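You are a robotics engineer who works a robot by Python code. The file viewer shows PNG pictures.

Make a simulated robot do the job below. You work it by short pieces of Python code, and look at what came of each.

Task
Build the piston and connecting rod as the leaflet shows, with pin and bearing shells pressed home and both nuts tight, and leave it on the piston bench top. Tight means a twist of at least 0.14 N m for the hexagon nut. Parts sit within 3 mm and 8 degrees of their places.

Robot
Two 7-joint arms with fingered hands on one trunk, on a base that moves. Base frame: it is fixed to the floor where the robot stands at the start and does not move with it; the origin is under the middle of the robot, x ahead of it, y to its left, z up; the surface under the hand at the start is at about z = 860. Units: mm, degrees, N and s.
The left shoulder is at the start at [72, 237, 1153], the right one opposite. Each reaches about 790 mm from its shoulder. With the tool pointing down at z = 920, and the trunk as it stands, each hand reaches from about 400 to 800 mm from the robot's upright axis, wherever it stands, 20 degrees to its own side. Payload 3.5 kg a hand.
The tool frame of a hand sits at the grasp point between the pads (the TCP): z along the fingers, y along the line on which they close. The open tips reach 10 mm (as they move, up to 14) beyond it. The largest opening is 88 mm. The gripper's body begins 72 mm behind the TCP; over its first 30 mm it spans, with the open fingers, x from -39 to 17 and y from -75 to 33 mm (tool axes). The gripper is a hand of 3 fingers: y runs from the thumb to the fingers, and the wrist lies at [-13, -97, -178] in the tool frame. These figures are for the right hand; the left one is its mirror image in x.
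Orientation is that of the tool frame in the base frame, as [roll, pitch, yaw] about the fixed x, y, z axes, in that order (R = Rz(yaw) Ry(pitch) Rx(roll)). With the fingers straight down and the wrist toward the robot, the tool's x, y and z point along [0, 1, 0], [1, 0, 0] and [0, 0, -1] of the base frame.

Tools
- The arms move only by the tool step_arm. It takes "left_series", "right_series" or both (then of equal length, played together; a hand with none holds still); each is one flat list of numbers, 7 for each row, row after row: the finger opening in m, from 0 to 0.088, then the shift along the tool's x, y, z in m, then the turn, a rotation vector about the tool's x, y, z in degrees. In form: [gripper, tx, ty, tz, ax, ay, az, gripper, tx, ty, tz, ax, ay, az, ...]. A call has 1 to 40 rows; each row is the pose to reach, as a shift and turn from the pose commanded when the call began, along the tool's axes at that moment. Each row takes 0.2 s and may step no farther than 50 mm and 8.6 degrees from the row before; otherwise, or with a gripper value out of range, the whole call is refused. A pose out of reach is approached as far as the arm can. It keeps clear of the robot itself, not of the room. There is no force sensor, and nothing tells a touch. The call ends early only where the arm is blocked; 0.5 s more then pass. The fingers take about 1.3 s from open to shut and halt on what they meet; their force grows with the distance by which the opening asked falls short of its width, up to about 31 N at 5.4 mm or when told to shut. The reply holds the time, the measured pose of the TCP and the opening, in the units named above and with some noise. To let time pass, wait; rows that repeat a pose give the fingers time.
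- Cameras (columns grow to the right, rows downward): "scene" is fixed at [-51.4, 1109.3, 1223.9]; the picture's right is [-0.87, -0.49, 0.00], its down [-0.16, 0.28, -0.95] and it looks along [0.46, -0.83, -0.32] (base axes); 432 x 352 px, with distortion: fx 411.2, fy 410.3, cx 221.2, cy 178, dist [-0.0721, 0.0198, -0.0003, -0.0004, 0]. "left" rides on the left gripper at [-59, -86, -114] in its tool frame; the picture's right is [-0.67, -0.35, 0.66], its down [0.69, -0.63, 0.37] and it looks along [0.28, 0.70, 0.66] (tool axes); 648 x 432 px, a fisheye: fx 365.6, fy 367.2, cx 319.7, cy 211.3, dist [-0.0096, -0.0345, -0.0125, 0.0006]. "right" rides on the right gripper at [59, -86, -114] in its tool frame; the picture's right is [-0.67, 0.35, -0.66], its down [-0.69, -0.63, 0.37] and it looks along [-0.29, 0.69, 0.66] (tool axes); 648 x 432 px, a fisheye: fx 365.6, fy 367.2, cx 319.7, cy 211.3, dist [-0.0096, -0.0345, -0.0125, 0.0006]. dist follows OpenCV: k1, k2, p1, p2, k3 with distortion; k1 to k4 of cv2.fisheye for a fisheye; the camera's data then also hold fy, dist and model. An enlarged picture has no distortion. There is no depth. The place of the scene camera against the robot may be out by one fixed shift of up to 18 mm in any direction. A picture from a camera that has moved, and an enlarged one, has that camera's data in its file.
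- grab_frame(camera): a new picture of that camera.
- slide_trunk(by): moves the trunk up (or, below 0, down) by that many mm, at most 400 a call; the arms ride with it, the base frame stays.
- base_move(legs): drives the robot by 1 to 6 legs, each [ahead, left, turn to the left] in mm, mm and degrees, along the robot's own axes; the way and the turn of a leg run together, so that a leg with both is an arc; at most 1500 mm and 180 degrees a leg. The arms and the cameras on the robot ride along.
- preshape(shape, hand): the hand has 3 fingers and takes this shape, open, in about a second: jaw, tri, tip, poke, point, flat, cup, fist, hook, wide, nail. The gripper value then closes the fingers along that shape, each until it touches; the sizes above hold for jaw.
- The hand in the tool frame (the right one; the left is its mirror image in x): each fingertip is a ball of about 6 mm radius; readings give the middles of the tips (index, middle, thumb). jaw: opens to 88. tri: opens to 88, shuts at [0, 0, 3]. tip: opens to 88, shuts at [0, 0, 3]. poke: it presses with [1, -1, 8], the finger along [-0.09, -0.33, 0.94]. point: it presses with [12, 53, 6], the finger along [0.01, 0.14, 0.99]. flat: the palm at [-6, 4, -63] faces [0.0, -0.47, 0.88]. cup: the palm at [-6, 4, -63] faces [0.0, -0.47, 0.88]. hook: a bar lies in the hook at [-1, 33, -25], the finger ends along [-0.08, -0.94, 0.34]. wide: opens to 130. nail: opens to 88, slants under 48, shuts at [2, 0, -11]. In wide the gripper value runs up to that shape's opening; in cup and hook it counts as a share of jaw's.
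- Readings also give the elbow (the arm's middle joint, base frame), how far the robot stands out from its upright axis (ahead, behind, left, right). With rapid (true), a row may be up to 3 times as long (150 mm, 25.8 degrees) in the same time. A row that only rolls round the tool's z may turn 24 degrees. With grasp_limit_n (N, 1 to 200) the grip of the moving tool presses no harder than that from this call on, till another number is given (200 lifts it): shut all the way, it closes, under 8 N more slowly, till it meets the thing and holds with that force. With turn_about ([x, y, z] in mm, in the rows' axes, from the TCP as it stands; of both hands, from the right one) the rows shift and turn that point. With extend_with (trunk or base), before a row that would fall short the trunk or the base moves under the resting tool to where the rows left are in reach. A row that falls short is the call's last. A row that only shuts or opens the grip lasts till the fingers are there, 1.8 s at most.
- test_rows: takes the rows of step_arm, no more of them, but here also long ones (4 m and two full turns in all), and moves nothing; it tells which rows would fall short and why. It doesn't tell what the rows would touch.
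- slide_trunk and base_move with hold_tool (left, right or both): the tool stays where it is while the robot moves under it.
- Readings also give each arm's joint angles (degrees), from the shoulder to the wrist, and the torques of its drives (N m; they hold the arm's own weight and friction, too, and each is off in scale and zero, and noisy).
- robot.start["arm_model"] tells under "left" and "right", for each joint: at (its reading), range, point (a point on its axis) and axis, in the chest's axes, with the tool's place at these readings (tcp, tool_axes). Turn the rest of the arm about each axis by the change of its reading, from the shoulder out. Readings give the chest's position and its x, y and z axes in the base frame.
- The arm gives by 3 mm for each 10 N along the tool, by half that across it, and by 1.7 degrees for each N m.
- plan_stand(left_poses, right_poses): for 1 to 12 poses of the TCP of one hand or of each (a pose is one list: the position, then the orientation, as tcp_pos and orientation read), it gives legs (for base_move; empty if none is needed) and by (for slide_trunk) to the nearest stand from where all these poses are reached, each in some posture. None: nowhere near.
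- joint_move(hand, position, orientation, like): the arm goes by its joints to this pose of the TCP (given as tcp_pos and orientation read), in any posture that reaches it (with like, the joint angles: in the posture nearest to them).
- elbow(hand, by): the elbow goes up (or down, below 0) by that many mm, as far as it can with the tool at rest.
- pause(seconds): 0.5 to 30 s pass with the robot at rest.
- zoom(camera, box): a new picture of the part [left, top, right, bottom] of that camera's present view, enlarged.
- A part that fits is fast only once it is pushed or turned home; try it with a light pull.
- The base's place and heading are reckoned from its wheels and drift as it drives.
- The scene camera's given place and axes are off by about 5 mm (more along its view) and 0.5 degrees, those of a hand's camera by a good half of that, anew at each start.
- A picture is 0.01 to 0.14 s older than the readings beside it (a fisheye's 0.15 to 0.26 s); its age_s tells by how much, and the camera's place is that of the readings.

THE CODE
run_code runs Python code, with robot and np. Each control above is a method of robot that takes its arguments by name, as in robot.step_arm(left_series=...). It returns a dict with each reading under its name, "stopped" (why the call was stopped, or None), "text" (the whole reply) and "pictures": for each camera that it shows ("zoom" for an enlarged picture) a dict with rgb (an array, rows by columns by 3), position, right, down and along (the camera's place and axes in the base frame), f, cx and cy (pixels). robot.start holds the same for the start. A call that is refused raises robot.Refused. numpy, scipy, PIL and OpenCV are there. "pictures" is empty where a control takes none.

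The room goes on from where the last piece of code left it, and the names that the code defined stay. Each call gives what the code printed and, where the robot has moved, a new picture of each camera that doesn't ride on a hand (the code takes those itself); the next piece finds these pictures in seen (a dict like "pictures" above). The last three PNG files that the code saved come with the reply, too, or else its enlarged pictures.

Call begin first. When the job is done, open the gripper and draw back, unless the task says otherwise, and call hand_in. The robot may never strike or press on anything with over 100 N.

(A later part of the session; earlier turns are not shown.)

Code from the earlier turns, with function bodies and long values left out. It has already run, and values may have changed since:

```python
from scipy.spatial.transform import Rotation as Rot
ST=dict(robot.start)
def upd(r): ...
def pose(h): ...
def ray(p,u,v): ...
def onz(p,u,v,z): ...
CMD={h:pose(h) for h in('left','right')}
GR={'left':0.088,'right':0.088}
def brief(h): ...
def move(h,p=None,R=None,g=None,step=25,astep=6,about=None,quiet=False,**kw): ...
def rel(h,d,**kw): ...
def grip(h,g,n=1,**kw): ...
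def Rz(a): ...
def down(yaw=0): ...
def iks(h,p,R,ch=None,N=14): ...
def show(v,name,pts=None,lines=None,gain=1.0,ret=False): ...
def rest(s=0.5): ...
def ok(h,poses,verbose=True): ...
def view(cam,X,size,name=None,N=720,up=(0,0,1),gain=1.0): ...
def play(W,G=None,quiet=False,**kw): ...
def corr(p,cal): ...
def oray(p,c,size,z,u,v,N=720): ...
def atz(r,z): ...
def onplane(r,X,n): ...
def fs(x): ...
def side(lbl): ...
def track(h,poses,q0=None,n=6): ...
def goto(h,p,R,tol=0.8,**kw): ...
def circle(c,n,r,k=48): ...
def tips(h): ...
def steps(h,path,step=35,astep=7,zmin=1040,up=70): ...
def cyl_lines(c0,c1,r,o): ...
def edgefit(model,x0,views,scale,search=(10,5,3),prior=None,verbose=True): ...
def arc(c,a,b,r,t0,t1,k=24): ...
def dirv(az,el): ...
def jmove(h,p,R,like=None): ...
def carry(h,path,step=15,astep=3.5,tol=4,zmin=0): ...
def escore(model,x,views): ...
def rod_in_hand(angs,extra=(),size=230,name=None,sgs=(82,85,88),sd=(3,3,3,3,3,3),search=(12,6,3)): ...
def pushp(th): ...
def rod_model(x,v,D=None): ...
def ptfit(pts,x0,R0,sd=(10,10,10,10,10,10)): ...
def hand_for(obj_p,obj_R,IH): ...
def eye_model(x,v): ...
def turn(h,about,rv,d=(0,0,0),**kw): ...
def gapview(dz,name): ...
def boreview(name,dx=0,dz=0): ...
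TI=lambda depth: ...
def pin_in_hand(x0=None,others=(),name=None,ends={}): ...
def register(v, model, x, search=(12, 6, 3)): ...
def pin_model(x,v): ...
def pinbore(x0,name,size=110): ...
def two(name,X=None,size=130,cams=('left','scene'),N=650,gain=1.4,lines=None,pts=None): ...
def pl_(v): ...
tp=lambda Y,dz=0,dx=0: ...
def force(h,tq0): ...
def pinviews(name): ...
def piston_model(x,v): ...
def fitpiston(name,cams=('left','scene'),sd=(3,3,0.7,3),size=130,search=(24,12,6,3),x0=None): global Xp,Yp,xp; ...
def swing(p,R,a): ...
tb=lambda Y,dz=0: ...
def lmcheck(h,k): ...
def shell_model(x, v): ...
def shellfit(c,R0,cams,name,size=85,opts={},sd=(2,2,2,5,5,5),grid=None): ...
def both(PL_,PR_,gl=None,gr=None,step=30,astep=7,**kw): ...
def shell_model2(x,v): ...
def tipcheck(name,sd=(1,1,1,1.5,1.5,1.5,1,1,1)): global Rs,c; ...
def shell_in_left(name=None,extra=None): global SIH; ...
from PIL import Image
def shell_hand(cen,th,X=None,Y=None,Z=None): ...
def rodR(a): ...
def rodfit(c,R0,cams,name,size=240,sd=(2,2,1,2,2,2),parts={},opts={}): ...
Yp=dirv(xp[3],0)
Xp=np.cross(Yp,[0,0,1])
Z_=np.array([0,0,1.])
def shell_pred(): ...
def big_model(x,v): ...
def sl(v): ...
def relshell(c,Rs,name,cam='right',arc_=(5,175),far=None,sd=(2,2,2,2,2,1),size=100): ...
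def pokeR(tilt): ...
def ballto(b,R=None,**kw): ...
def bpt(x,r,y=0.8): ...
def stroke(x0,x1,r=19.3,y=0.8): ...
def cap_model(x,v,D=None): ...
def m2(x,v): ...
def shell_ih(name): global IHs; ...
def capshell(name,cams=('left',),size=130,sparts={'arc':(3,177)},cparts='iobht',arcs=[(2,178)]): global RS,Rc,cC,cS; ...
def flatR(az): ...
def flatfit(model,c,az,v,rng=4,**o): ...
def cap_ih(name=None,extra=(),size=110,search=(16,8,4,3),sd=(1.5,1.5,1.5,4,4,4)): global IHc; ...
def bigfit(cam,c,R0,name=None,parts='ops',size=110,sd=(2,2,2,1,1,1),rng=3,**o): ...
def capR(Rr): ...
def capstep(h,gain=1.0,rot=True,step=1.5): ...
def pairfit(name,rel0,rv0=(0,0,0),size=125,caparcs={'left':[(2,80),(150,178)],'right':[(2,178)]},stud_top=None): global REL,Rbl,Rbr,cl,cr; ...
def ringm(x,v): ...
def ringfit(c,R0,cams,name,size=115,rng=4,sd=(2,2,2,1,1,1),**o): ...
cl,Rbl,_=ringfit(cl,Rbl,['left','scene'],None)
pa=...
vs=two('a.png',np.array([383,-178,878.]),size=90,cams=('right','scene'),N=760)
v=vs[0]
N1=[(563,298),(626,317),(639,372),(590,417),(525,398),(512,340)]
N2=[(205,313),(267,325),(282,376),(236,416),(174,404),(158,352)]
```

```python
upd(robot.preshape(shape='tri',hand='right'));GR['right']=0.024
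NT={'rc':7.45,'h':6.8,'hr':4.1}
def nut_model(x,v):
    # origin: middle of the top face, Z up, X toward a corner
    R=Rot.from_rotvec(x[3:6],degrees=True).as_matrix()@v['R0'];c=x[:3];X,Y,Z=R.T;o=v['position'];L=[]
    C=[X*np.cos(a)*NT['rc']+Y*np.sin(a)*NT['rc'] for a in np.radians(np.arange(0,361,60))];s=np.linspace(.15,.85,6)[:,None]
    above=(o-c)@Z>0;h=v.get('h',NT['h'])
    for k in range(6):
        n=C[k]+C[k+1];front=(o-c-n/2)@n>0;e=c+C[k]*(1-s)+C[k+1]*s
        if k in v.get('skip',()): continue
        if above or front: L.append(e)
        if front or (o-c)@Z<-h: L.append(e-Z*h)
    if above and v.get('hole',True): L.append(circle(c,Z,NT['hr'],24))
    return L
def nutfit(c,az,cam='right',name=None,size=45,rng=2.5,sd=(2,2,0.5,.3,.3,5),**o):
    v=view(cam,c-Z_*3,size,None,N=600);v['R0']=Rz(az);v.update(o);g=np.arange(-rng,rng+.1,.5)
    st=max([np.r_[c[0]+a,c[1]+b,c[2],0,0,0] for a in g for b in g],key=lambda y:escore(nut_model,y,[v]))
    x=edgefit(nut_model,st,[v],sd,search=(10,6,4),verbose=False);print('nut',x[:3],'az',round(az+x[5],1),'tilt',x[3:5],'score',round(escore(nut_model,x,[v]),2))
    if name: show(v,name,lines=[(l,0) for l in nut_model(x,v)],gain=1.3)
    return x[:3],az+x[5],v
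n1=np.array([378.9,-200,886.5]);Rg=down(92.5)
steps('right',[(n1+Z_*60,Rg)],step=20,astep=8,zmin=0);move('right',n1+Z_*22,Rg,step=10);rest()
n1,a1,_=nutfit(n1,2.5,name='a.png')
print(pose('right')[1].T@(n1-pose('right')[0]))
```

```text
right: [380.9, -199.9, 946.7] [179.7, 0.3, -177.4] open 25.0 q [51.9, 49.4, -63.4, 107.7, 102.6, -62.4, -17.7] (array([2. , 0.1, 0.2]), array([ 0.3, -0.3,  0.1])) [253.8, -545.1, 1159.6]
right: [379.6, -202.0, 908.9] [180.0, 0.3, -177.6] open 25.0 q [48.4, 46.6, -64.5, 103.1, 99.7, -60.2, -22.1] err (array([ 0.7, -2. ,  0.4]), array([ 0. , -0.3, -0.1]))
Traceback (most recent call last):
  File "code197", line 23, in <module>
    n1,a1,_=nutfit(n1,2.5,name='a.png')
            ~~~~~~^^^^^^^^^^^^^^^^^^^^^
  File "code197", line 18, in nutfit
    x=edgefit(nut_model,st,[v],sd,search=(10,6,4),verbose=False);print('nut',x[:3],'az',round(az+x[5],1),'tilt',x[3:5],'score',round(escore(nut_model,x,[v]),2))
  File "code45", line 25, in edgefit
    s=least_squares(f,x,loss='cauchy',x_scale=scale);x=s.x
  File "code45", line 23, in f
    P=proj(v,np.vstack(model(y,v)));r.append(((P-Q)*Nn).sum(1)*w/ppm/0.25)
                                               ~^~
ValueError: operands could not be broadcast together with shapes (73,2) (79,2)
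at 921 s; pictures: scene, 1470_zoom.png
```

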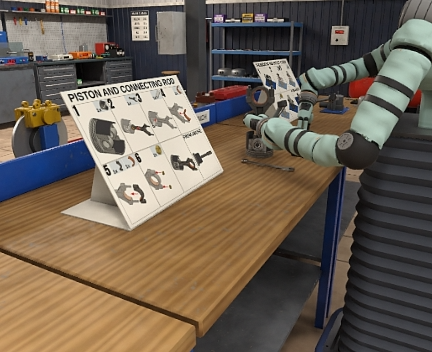

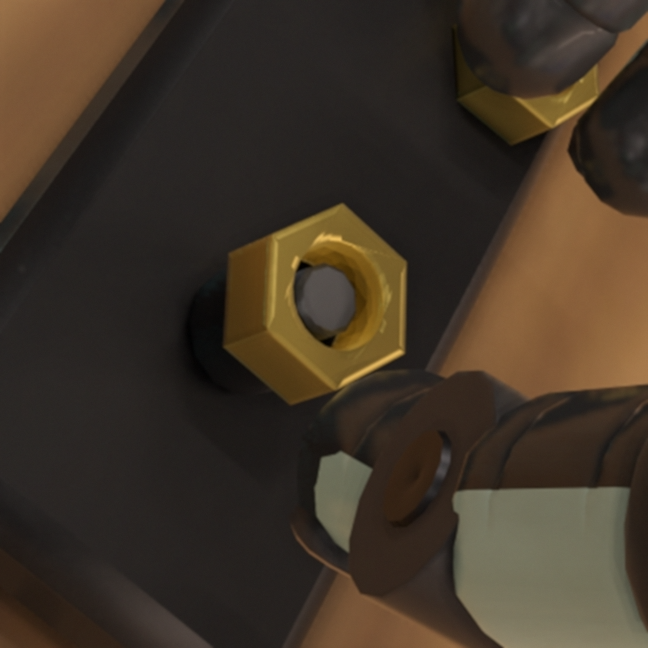

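```python
def nut_model(x,v):
    R=Rot.from_rotvec(x[3:6],degrees=True).as_matrix()@v['R0'];c=x[:3];X,Y,Z=R.T;o=v['position'];L=[]
    C=[X*np.cos(a)*NT['rc']+Y*np.sin(a)*NT['rc'] for a in np.radians(np.arange(0,361,60))];s=np.linspace(.15,.85,6)[:,None]
    h=x[6] if len(x)>6 else NT['h']
    if 'vis' not in v: v['vis']=((o-c)@Z>0,(o-c)@Z<-h,[(o-c)@(C[k]+C[k+1])/np.linalg.norm(o-c)/13>0.1 for k in range(6)])
    above,below,fr=v['vis']
    for k in range(6):
        e=c+C[k]*(1-s)+C[k+1]*s
        if k in v.get('skip',()): continue
        if above or fr[k]: L.append(e)
        if fr[k] or (below and v.get('under',False)): L.append(e-Z*h)
    if above and v.get('hole',True): L.append(circle(c,Z,NT['hr'],24))
    return L
n1,a1,v=nutfit(n1,2.5,name='a.png')
x=edgefit(nut_model,np.r_[n1,0,0,a1-2.5,6.8],[v],(2,2,1,.3,.3,3,1),search=(10,6,4))
print(pose('right')[1].T@(n1-pose('right')[0]))
```

```text
nut [ 377.95 -201.34  886.58] az 2.1 tilt [ 2.23 -0.05] score 3.76
fit [ 377.13 -202.61  888.54    0.07   -0.01   -0.74    6.19] inl 0.99
[ 1.35  0.51 21.81]
at 921 s; pictures: a.png
```

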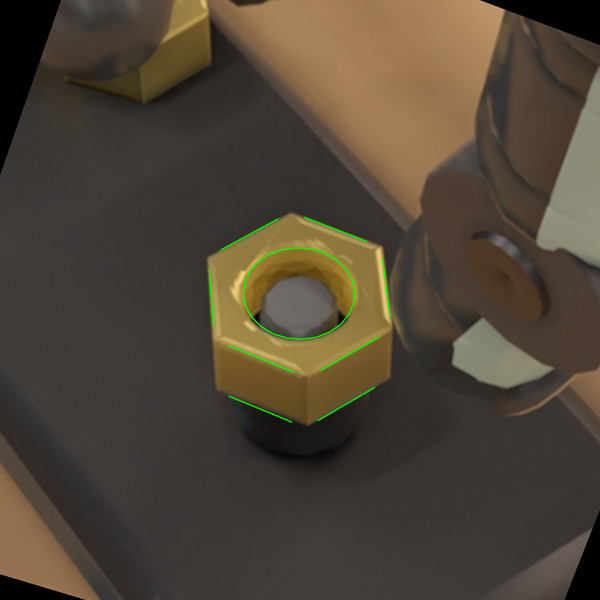

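```python
NT['h']=6.4;NT['rc']=7.55
t,R=pose('right');d=R.T@(n1-t);rel('right',R@[d[0],d[1]-0.5,d[2]-0.3],step=5);rest()
t,R=pose('right');n1,a1,v=nutfit(n1,2.5,name='a.png',skip=(4,5));print(R.T@(n1-t),ST['right_fingertips'])
```

```text
right: [380.2, -200.8, 888.0] [179.9, 0.2, -177.6] open 25.0 q [46.4, 45.1, -65.0, 100.5, 98.3, -58.7, -25.0] err (array([ 2.5, -0.8,  1. ]), array([ 0.1, -0.2, -0.1]))
nut [ 379.27 -199.4   887.1 ] az 1.8 tilt [ 0.13 -0.14] score 3.7
[0.97 1.54 1.  ] [[6.4, 18.4, 2.7], [-7.5, 18.6, 4.0], [0.0, -18.5, 2.0]]
at 923 s; pictures: scene, a.png
```

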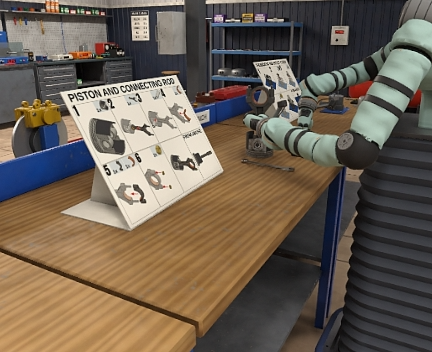

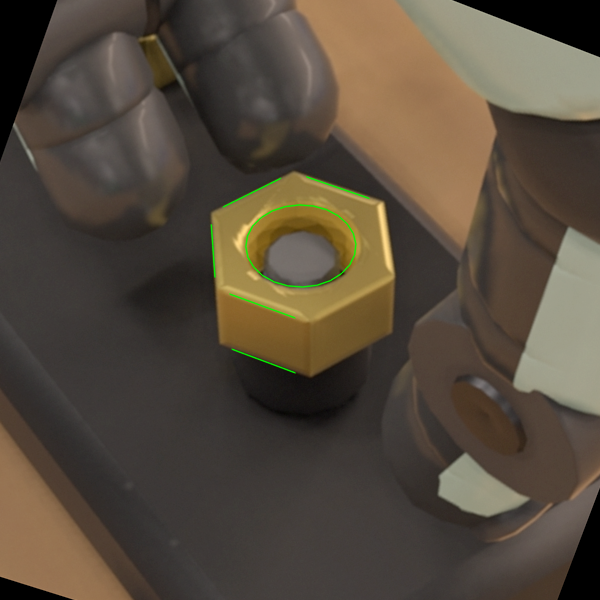

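```python
rel('right',R@[0.9,0.8,0.8],quiet=True);rest()
grip('right',0,1,grasp_limit_n=5);rest();print(ST['right_fingertips'])
t,R=pose('right');two('a.png',t,size=45,cams=('right',),N=600)
rel('right',Z_*16,step=4,quiet=True);rest();print(ST['right_fingertips'],ST['right_opening'])
t,R=pose('right');two('b.png',t,size=45,cams=('right',),N=600)
```

```text
right: [378.2, -201.6, 885.2] [180.0, 0.3, -177.6] open 6.3 q [46.3, 45.0, -65.1, 100.6, 97.9, -58.6, -24.7] err (array([ 1.5, -2.3, -1. ]), array([ 0. , -0.3, -0.1]))
[[8.1, 10.2, 4.2], [-7.1, 7.1, 2.8], [0.3, -10.1, 3.0]]
[[6.4, 10.6, 3.9], [-7.7, 6.1, 1.1], [-1.0, -10.2, 1.8]] 6.5
at 928 s; pictures: scene, a.png, b.png
```

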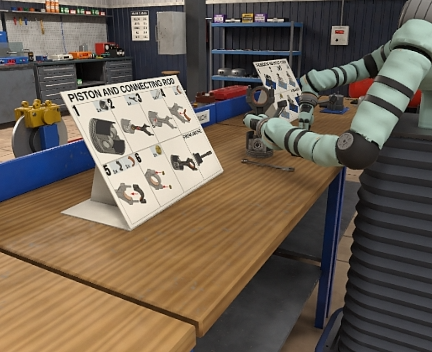

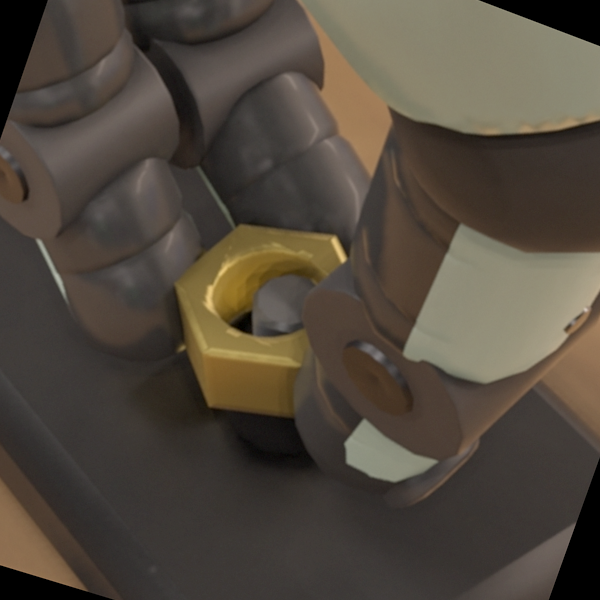

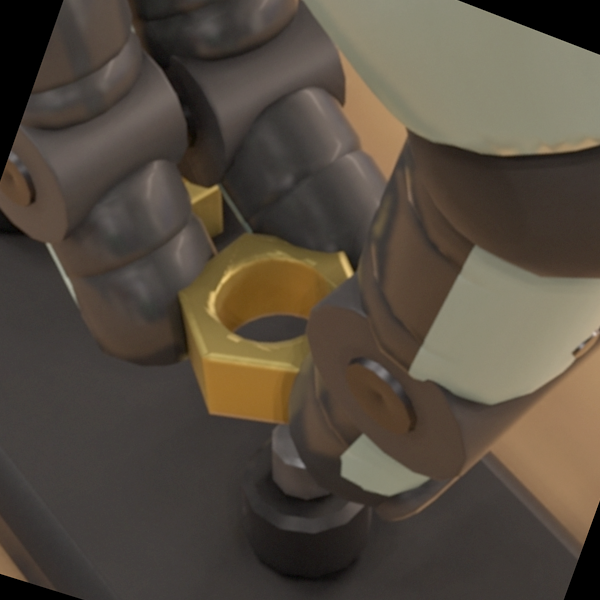

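```python
def goldedge(v):
    a=np.asarray(v['rgb']).astype(np.float32);return a
t,R=pose('right');v=view('right',t,45,None,N=600)
uv=[(250,235),(180,292),(210,357),(346,252)]
P=np.array([onz(v,*p,t[2]) for p in uv]);print(P-t,np.degrees(np.arctan2((P-t)[:,1],(P-t)[:,0])))
rc=7.5;cor=lambda k,z=0:(rc*np.cos(np.radians(60*k)),rc*np.sin(np.radians(60*k)),z)
az0=np.degrees(np.arctan2(*(P[0]-P[2])[[1,0]]))-30
x=ptfit([(v,uv[0],cor(0)),(v,uv[1],cor(1)),(v,uv[2],cor(2)),(v,uv[3],cor(-1)),(v,(208,413),cor(2,-6.4))],np.r_[t,0,0,0],Rz(az0+60),sd=(3,3,1.5,15,15,30))
Rn=Rot.from_rotvec(x[3:],degrees=True).as_matrix()@Rz(az0+60);print('in tool',R.T@(x[:3]-t),'axis in tool',R.T@Rn[:,2],'corner az',np.degrees(np.arctan2(Rn[1,0],Rn[0,0])))
v['R0']=Rn;show(v,'a.png',lines=[(l,0) for l in nut_model(np.r_[x[:3],0,0,0],v)],gain=1.3)
rest(3);t,R=pose('right');two('b.png',t,size=45,cams=('right',),N=600);print(ST['right_fingertips'])
```

```text
[[ 0.52  7.71  0.  ]
 [-7.08  5.6   0.  ]
 [-8.59 -1.12  0.  ]
 [ 5.68  2.13  0.  ]] [  86.16  141.68 -172.58   20.53]
ptfit [ 376.07 -199.65  902.73   -0.48    1.58    0.07] [0.1  0.38 0.14 0.1  0.21]
in tool [1.5  0.61 0.06] axis in tool [-0.03  0.01 -1.  ] corner az 74.19776129056399
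[[6.4, 10.6, 3.9], [-6.8, 4.7, 1.8], [-1.0, -10.2, 1.8]]
at 931 s; pictures: scene, a.png, b.png
```

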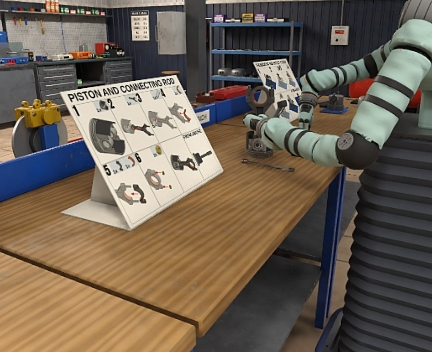

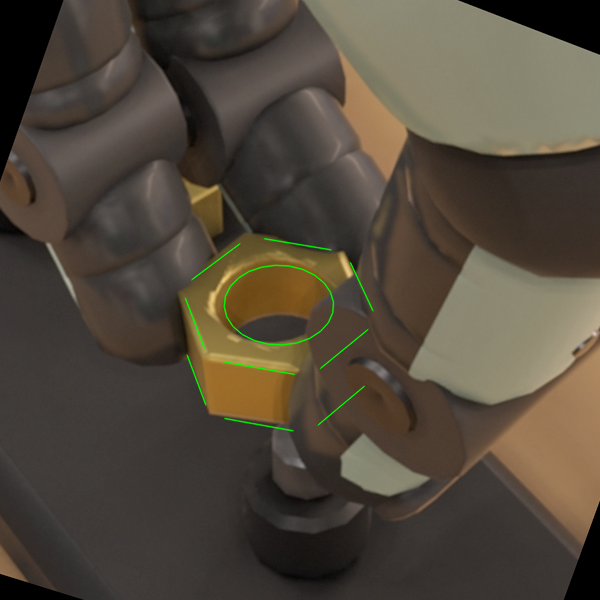

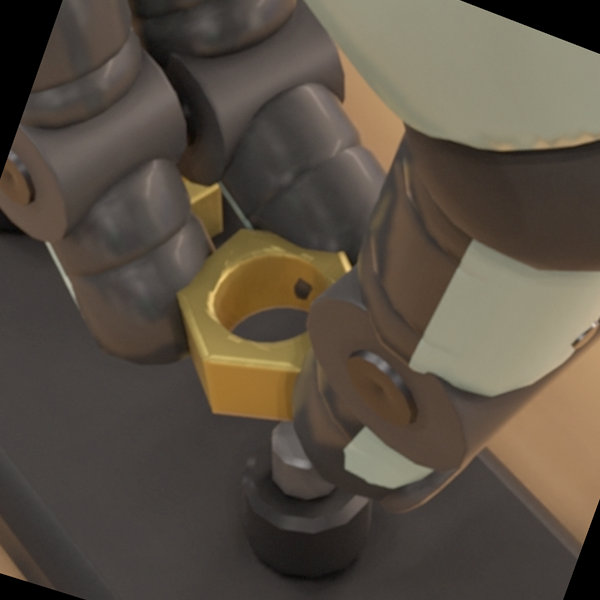

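```python
rel('right',R@[-1.2,0,0]-Z_*15.3,step=4,quiet=True);rest()
t,R=pose('right');two('a.png',t,size=45,cams=('right',),N=600);print(ST['right_fingertips'])
grip('right',22,3,quiet=True);rest()
t,R=pose('right');two('b.png',t,size=45,cams=('right',),N=600)
```

```text
[[6.4, 10.6, 3.9], [-6.8, 4.7, 1.8], [-1.0, -10.2, 1.8]]
at 934 s; pictures: scene, a.png, b.png
```

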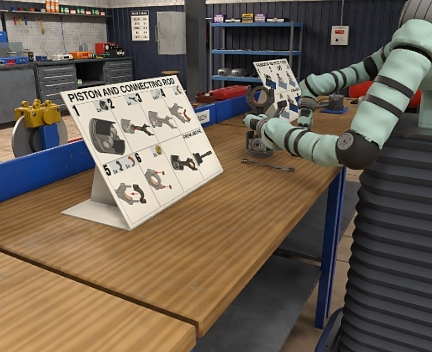

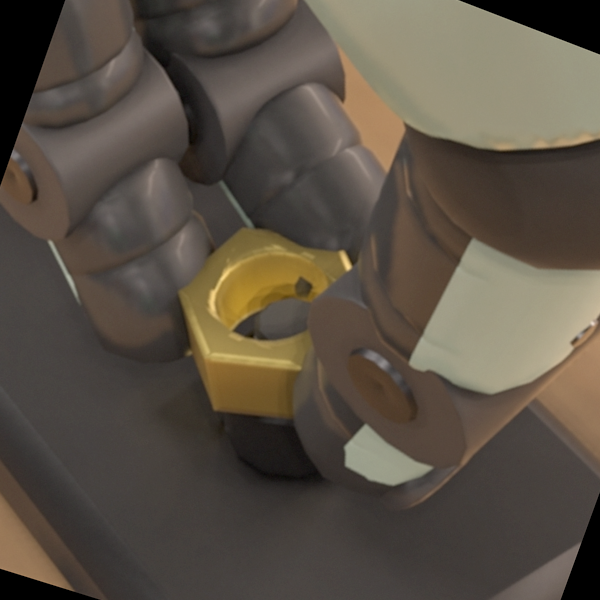

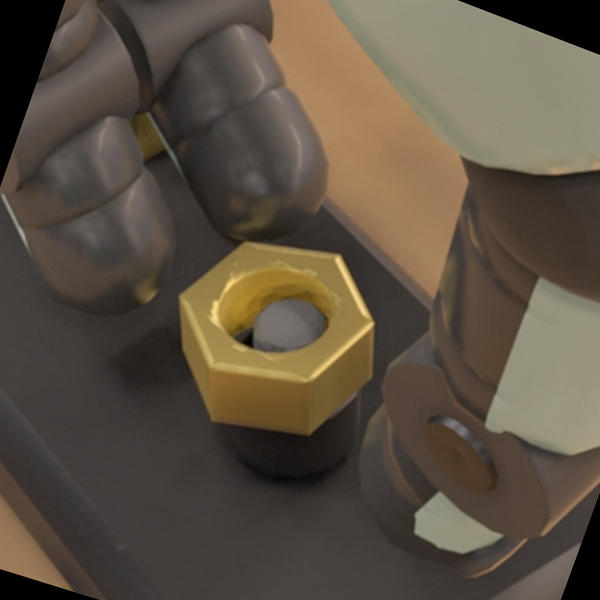

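```python
n1,a1,v=nutfit(np.array([377.5,-200.6,887.0]),14,name='c.png',skip=(4,5))
t,R=pose('right');d=R.T@(n1-t);print(d)
p0,R0=CMD['right'];Rg=down(a1+90)
move('right',p0+R@[d[0],d[1]-0.5,0],Rg,astep=4,quiet=True);rest()
t,R=pose('right');n1,a1,v=nutfit(n1,a1,skip=(4,5));print(R.T@(n1-t))
gs=[18,14,9.5,9.5,9.5];play({'right':[CMD['right']]*len(gs)},{'right':[g/1000 for g in gs]},grasp_limit_n=2);rest();print(ST['right_fingertips'])
t,R=pose('right');two('a.png',t,size=45,cams=('right',),N=600)
rest(5);print(ST['right_fingertips']);two('b.png',t,size=45,cams=('right',),N=600)
```

```text
nut [ 378.   -200.41  886.93] az 16.1 tilt [ 0.05 -0.1 ] score 3.61
[1.57 0.86 0.86]
nut [ 377.47 -199.91  887.03] az 15.5 tilt [ 0.12 -0.08] score 3.57
[ 0.09 -0.19  0.17]
right: [377.6, -199.7, 887.2] [-179.8, 0.3, -164.1] open 11.0 q [49.0, 42.5, -65.5, 95.5, 109.5, -66.8, -39.1] err (array([ 1.2, -0.8,  0.3]), array([-0.1, -0.3, -0.2]))
[[7.4, 9.3, 3.1], [-7.7, 11.1, 2.7], [-0.5, -10.5, 1.8]]
[[7.4, 9.3, 3.1], [-7.7, 11.1, 2.7], [-0.1, -12.6, 2.5]]
at 943 s; pictures: scene, c.png, a.png, b.png
```

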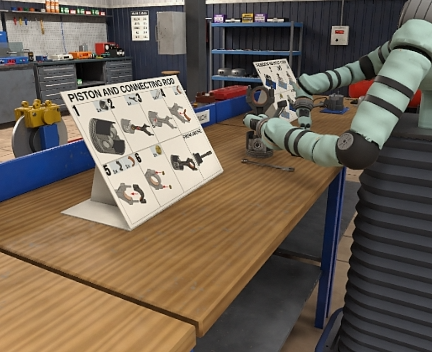

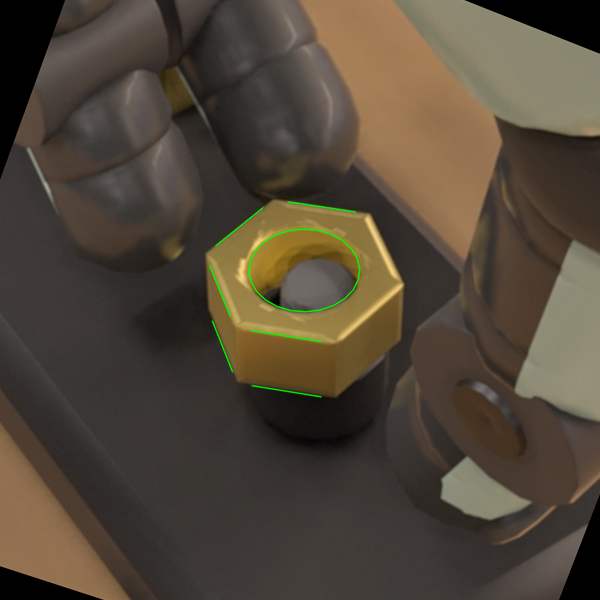

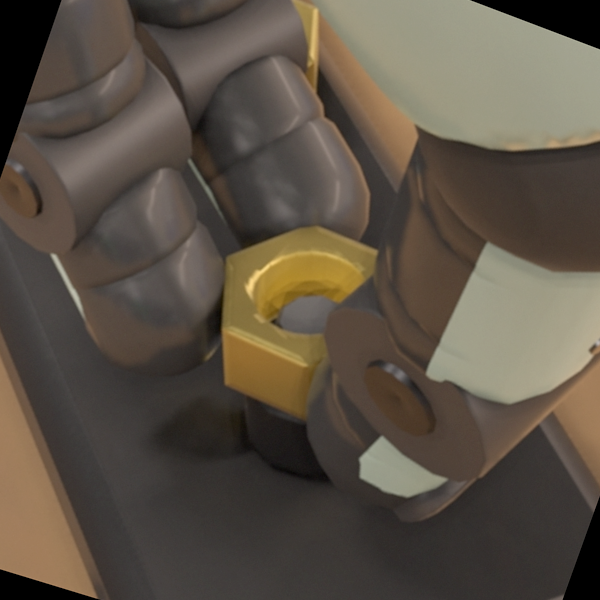

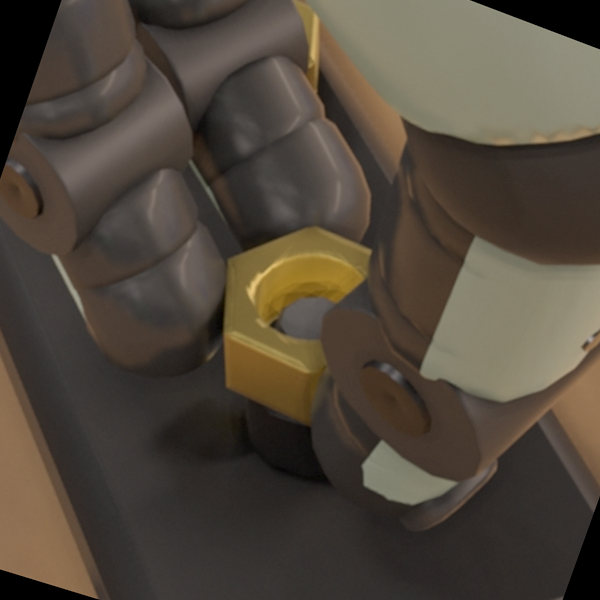

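```python
rel('right',Z_*3,step=1.5,quiet=True);rest();ims=[]
for k in range(3):
    t,R=pose('right');v=view('right',t,45,None,N=520);ims.append(show(v,None,gain=1.3,ret=True));print(ST['right_fingertips'],ST['right_opening'])
    if k<2: rest(6)
Image.fromarray(np.hstack(ims)).save('a.png')
```

```text
[[7.4, 9.3, 3.1], [-7.7, 11.1, 2.7], [-0.1, -12.6, 2.5]] 7.5
[[7.4, 9.3, 3.1], [-7.7, 11.1, 2.7], [-0.1, -12.6, 2.5]] 7.6
[[7.4, 9.3, 3.1], [-7.7, 11.1, 2.7], [-0.1, -12.6, 2.5]] 7.6
at 957 s; pictures: scene, a.png
```

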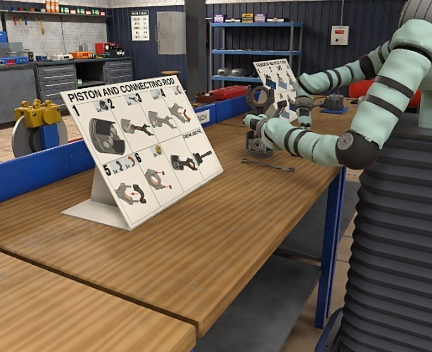

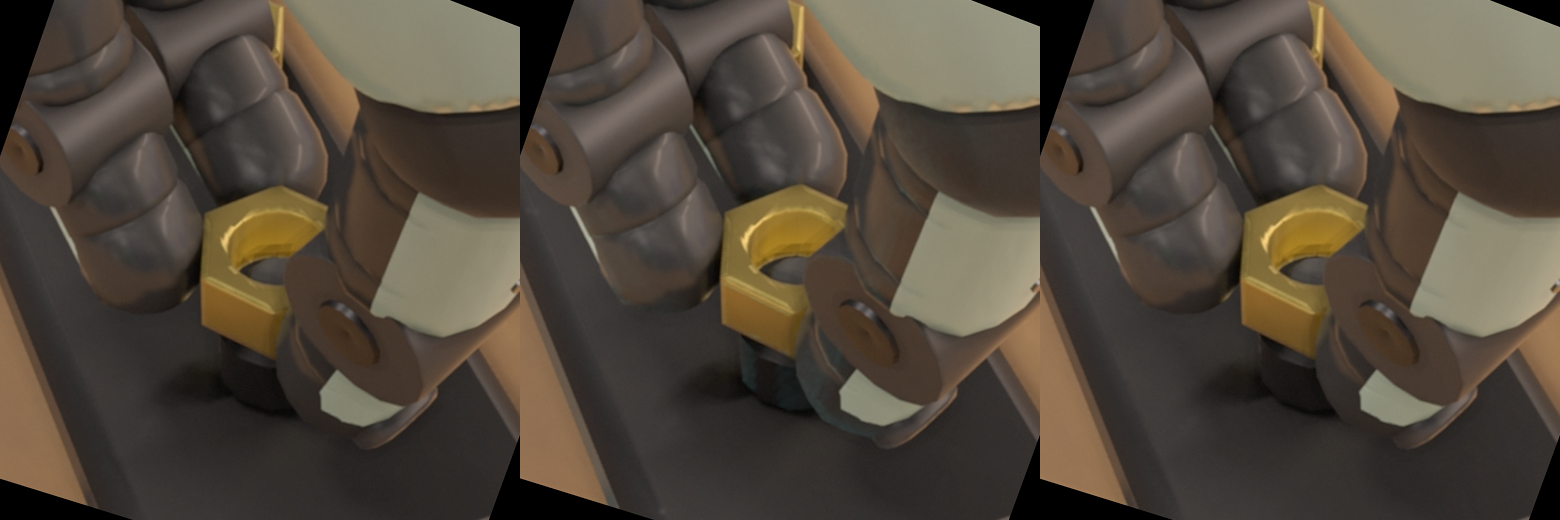

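```python
rel('right',Z_*15,step=4,quiet=True);rest()
def nut_ih(name=None,skip=(3,4,5)):
    global IHn
    t,R=pose('right');c=t+R@IHn[0];Rn=R@IHn[1]
    v=view('right',c-Z_*3,45,None,N=600);v['R0']=Rn;v['skip']=skip;v['hole']=False
    m=lambda x,v:nut_model(x,v)+[arc(x[:3],*(Rot.from_rotvec(x[3:6],degrees=True).as_matrix()@Rn).T[:2],NT['hr'],20,200,14)]
    g=np.arange(-1.5,1.6,.5)
    st=max([np.r_[c+v['right']*a+v['down']*b,0,0,r] for a in g for b in g for r in(-6,0,6)],key=lambda y:escore(m,y,[v]))
    x=edgefit(m,st,[v],(1,1,.7,4,4,5),search=(10,6,4),verbose=False);Rn2=Rot.from_rotvec(x[3:],degrees=True).as_matrix()@Rn
    if name: show(v,name,lines=[(l,0) for l in m(x,v)],gain=1.3)
    IHn=(R.T@(x[:3]-t),R.T@Rn2);print('nut in tool',IHn[0],'axis',IHn[1][:,2].round(3),'az',np.degrees(np.arctan2(IHn[1][1,0],-IHn[1][0,0])).round(1),'score',round(escore(m,x,[v]),2))
IHn=(np.array([0,0,0.2]),np.diag([-1,1,-1.]))
nut_ih('a.png');print(ST['right_fingertips'],ST['right_opening'])
```

```text
nut in tool [-1.   -0.44  0.04] axis [ 0.02 -0.02 -1.  ] az -7.9 score 3.55
[[7.4, 9.3, 3.1], [-7.7, 11.1, 2.7], [-0.1, -12.6, 2.5]] 7.6
at 958 s; pictures: scene, a.png
```

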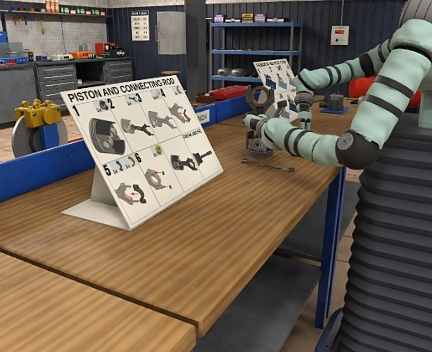

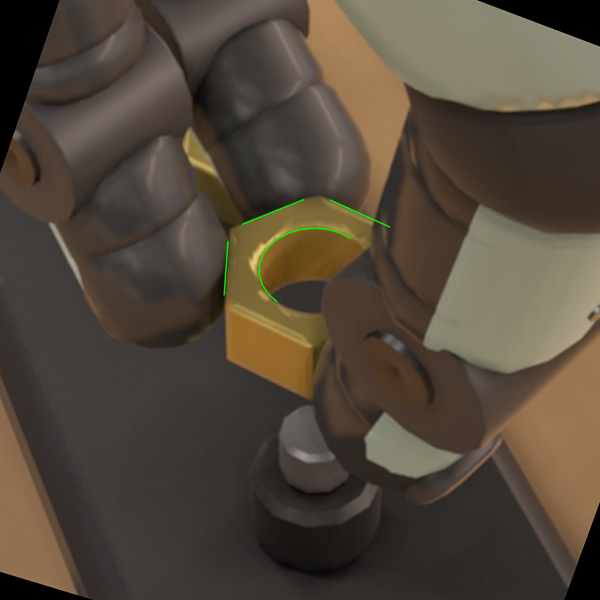

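```python
cl,Rbl,_=ringfit(cl,Rbl,['left','scene'],None)
U=Rbl[:,0];print(U)
def studtip(e): return cl+U*34.0+Rbl[:,1]*36*e
def nutR(yaw):
    Q=Rot.from_rotvec(np.cross(Z_,U)).as_matrix();return Q@down(yaw)
S=studtip(-1);Rg=nutR(35)
pa=[(np.array([390,-195,990.]),down(80)),(np.array([420,-160,1110.]),down(45)),(S+U*30-Rg@IHn[0],Rg)]
print(ok('right',pa+[(S,Rg),(S,nutR(80)),(S,nutR(125)),(S,nutR(60)),(S,nutR(-15))]))
carry('right',pa,step=22,astep=5)
move('right',S+U*18.4-Rg@IHn[0],Rg,step=5);rest()
nut_ih()
vs=two('a.png',S+U*6,size=55,cams=('left','scene','right'),N=600)
```

```text
['left', 'scene'] big [ 496.93  -91.16 1048.88] rot [ 0.31 -1.34 -0.35] score 2.96
[-0.02  0.02  1.  ]
True
right: [390.9, -194.9, 989.9] [-179.9, 0.2, 170.2] open 7.6 q [56.8, 52.6, -63.3, 113.5, 95.9, -61.2, 3.0] (array([ 0.9,  0.1, -0.1]), array([-0.1, -0.2,  0.2])) [260.1, -550.1, 1187.9]
right: [421.5, -160.3, 1111.0] [179.9, 0.1, 134.9] open 7.6 q [76.2, 51.0, -63.4, 120.2, 86.6, -78.2, 65.4] (array([ 1.5, -0.3,  1. ]), array([-0. , -0.1, -0.1])) [300.8, -520.7, 1267.7]
right: [460.3, -97.8, 1112.4] [179.4, 2.0, 125.2] open 7.6 q [82.9, 36.6, -67.3, 106.7, 82.3, -85.7, 79.1] (array([ 0.2, -0.9,  0.2]), array([-0.1, -0.2,  0.2])) [332.6, -443.6, 1271.3]
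right: [461.1, -97.0, 1101.2] [179.4, 2.0, 125.2] open 7.6 q [81.6, 36.2, -67.9, 106.5, 80.3, -84.8, 78.9] err (array([0.7, 0.2, 0.6]), array([-0.1, -0.2,  0.2]))
nut in tool [-1.24 -0.53  0.13] axis [ 0.02 -0.01 -1.  ] az -8.2 score 3.05
at 965 s; pictures: scene, a.png
```

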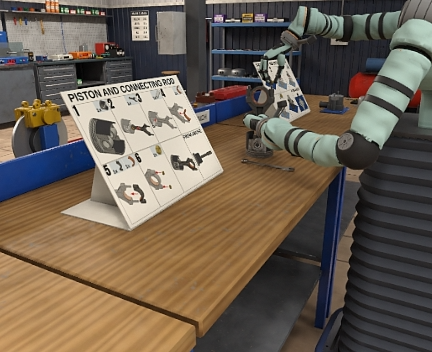

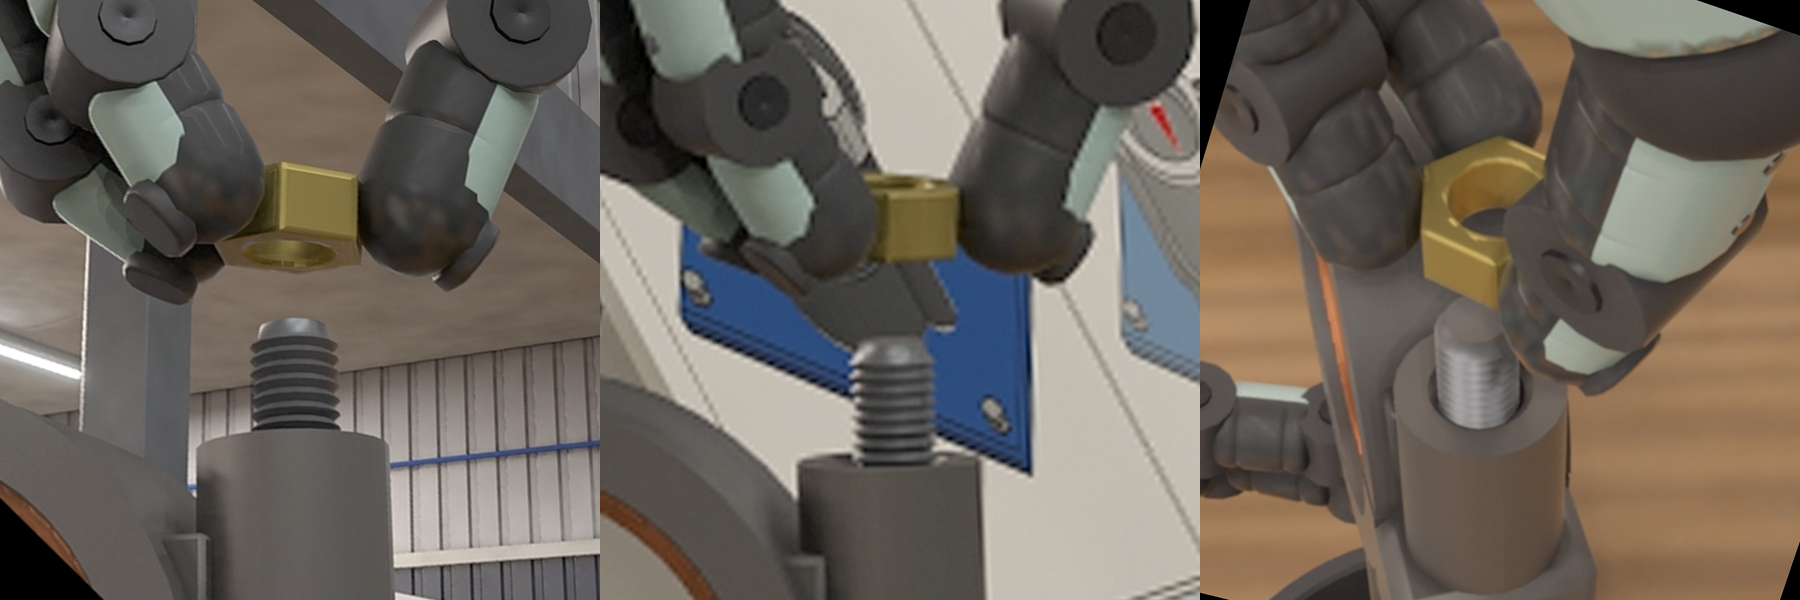

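```python
def latoff(vs,obs,S):
    A=[];b=[]
    for v,(p_low,p_tip,p_nut) in zip(vs,obs):
        o,d1=ray(v,*p_low);_,d2=ray(v,*p_tip);_,d3=ray(v,*p_nut)
        n=np.cross(U,d2) if p_low is None else np.cross(d1,d2);n/=np.linalg.norm(n);D=np.linalg.norm(S-o)
        n2=np.cross(U,d2);n2/=np.linalg.norm(n2)
        print(v['cam'],'cam',o.round(0),'n',n2.round(2),'offset by own axis',round(n@d3*D*np.sign(n@n2),2),'by U',round(n2@d3*D,2));A.append(n2[:2]);b.append(n@d3*D*np.sign(n@n2))
    d=np.linalg.lstsq(np.array(A),np.array(b),rcond=None)[0];print('nut minus stud',d,'res',np.array(A)@d-b);return d
latoff(vs,[((295,445),(292,327),(288,254)),((291,463),(292,343),(306,181)),((281,395),(275,330),(297,195))],S)
vs=two('a.png',S+U*7,size=32,cams=('left','scene','right'),N=640)
```

```text
left cam [ 388.   16. 1047.] n [0.84 0.55 0.01] offset by own axis 0.19 by U 0.43
scene cam [ -43. 1103. 1223.] n [0.92 0.39 0.01] offset by own axis -1.16 by U -1.07
right cam [ 357.  -94. 1212.] n [-0.    1.   -0.02] offset by own axis -3.23 by U -2.71
nut minus stud [ 1.   -3.03] res [-1.01  0.92  0.2 ]
at 965 s; pictures: a.png
```

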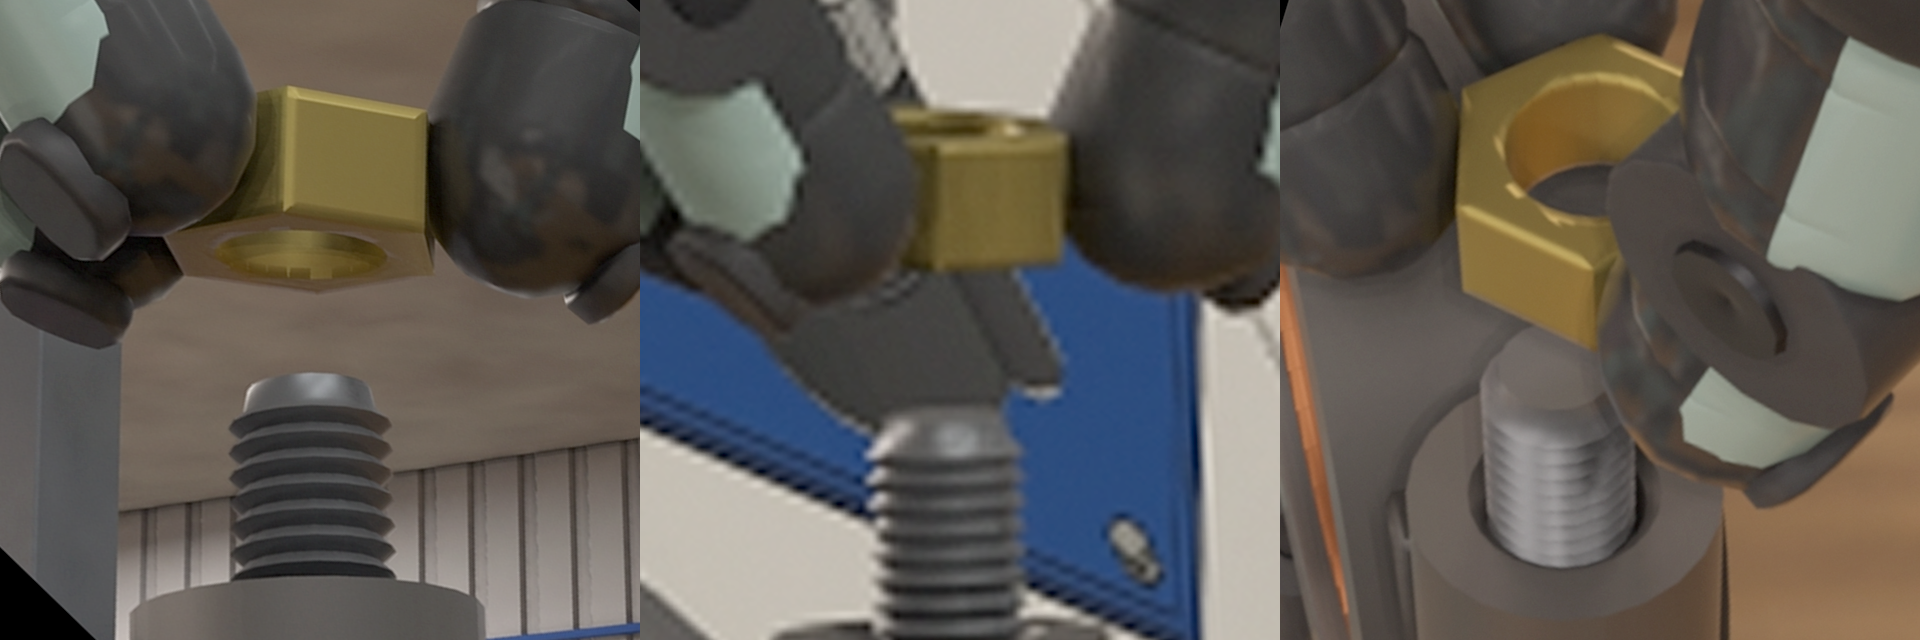

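```python
rel('right',np.array([-2.4,2.8,0])-U*4.3,step=2,quiet=True);rest()
vs=two('a.png',S+U*5,size=32,cams=('left','scene','right'),N=640)
```

```text
at 966 s; pictures: scene, a.png
```

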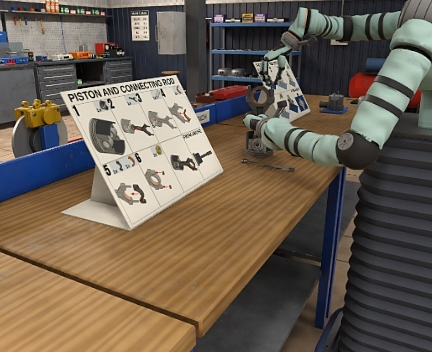

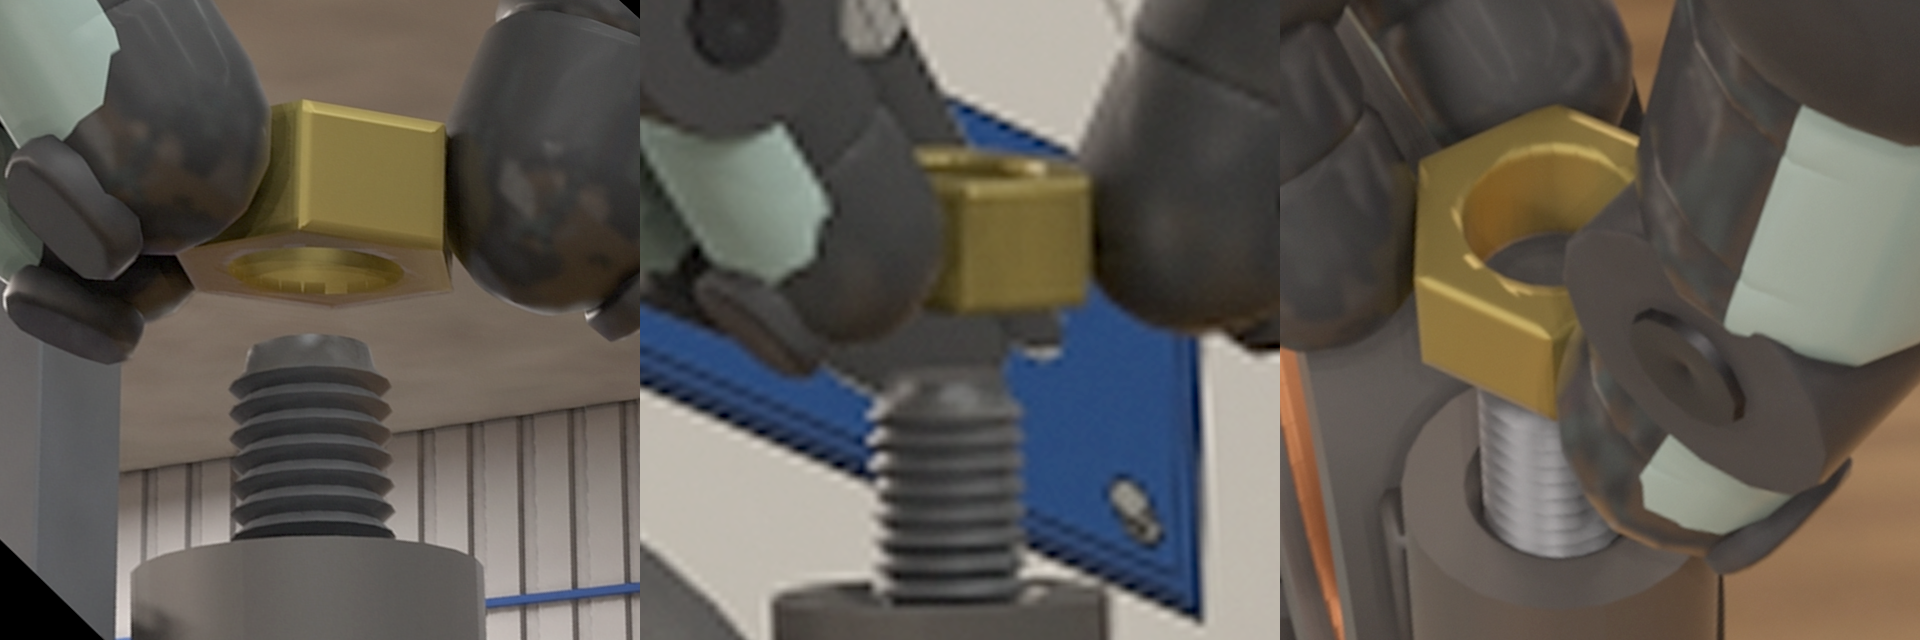

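```python
rel('right',np.array([0.3,0,0])-U*5.5,step=1.2,quiet=True);rest();print(brief('right'),ST['right_fingertips'])
vs=two('a.png',S+U*3,size=32,cams=('left','scene','right'),N=640)
```

```text
right: [459.0, -94.9, 1091.9] [179.4, 2.0, 125.0] open 7.6 q [80.7, 35.6, -68.5, 106.7, 78.7, -84.5, 79.6] [[7.4, 9.3, 3.1], [-7.7, 11.1, 2.7], [-0.1, -12.6, 2.5]]
at 968 s; pictures: scene, a.png
```

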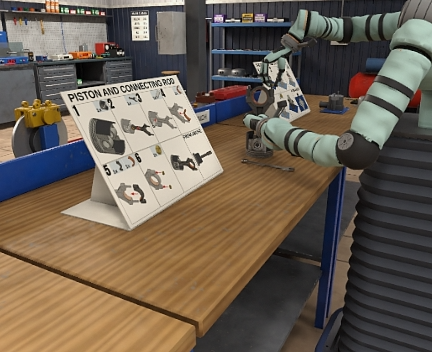

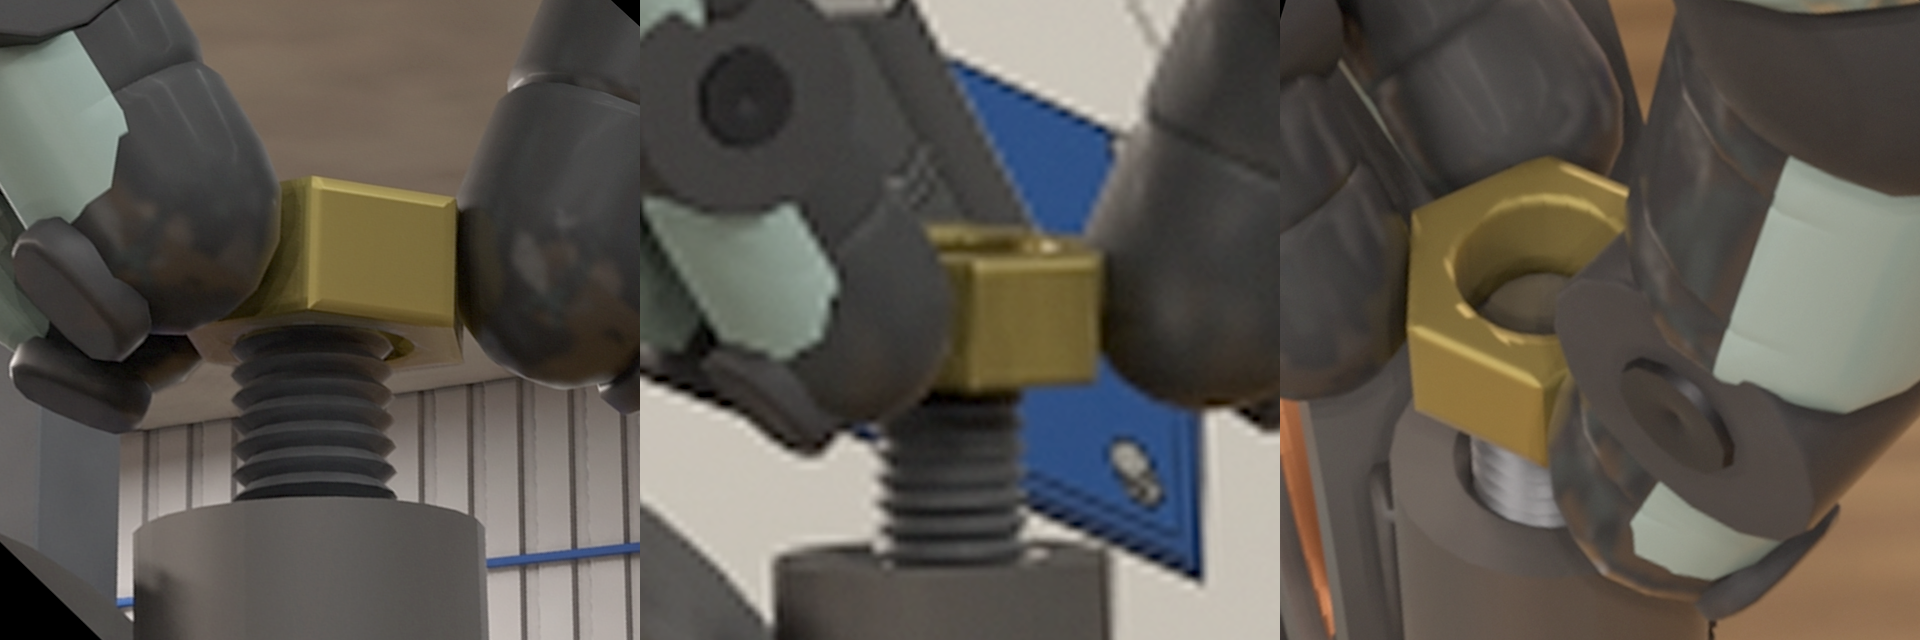

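```python
rel('right',np.array([0.7,0.3,0])-U*1.5,step=0.6,quiet=True);rest();print(brief('right'),ST['right_fingertips'])
vs=two('a.png',S+U*3,size=32,cams=('left','scene','right'),N=640)
```

```text
right: [458.8, -94.3, 1089.2] [179.4, 1.9, 125.1] open 7.6 q [80.5, 35.5, -68.6, 106.5, 78.4, -84.3, 79.3] [[7.4, 9.3, 3.1], [-7.7, 11.1, 2.7], [-0.1, -12.6, 2.5]]
at 969 s; pictures: scene, a.png
```

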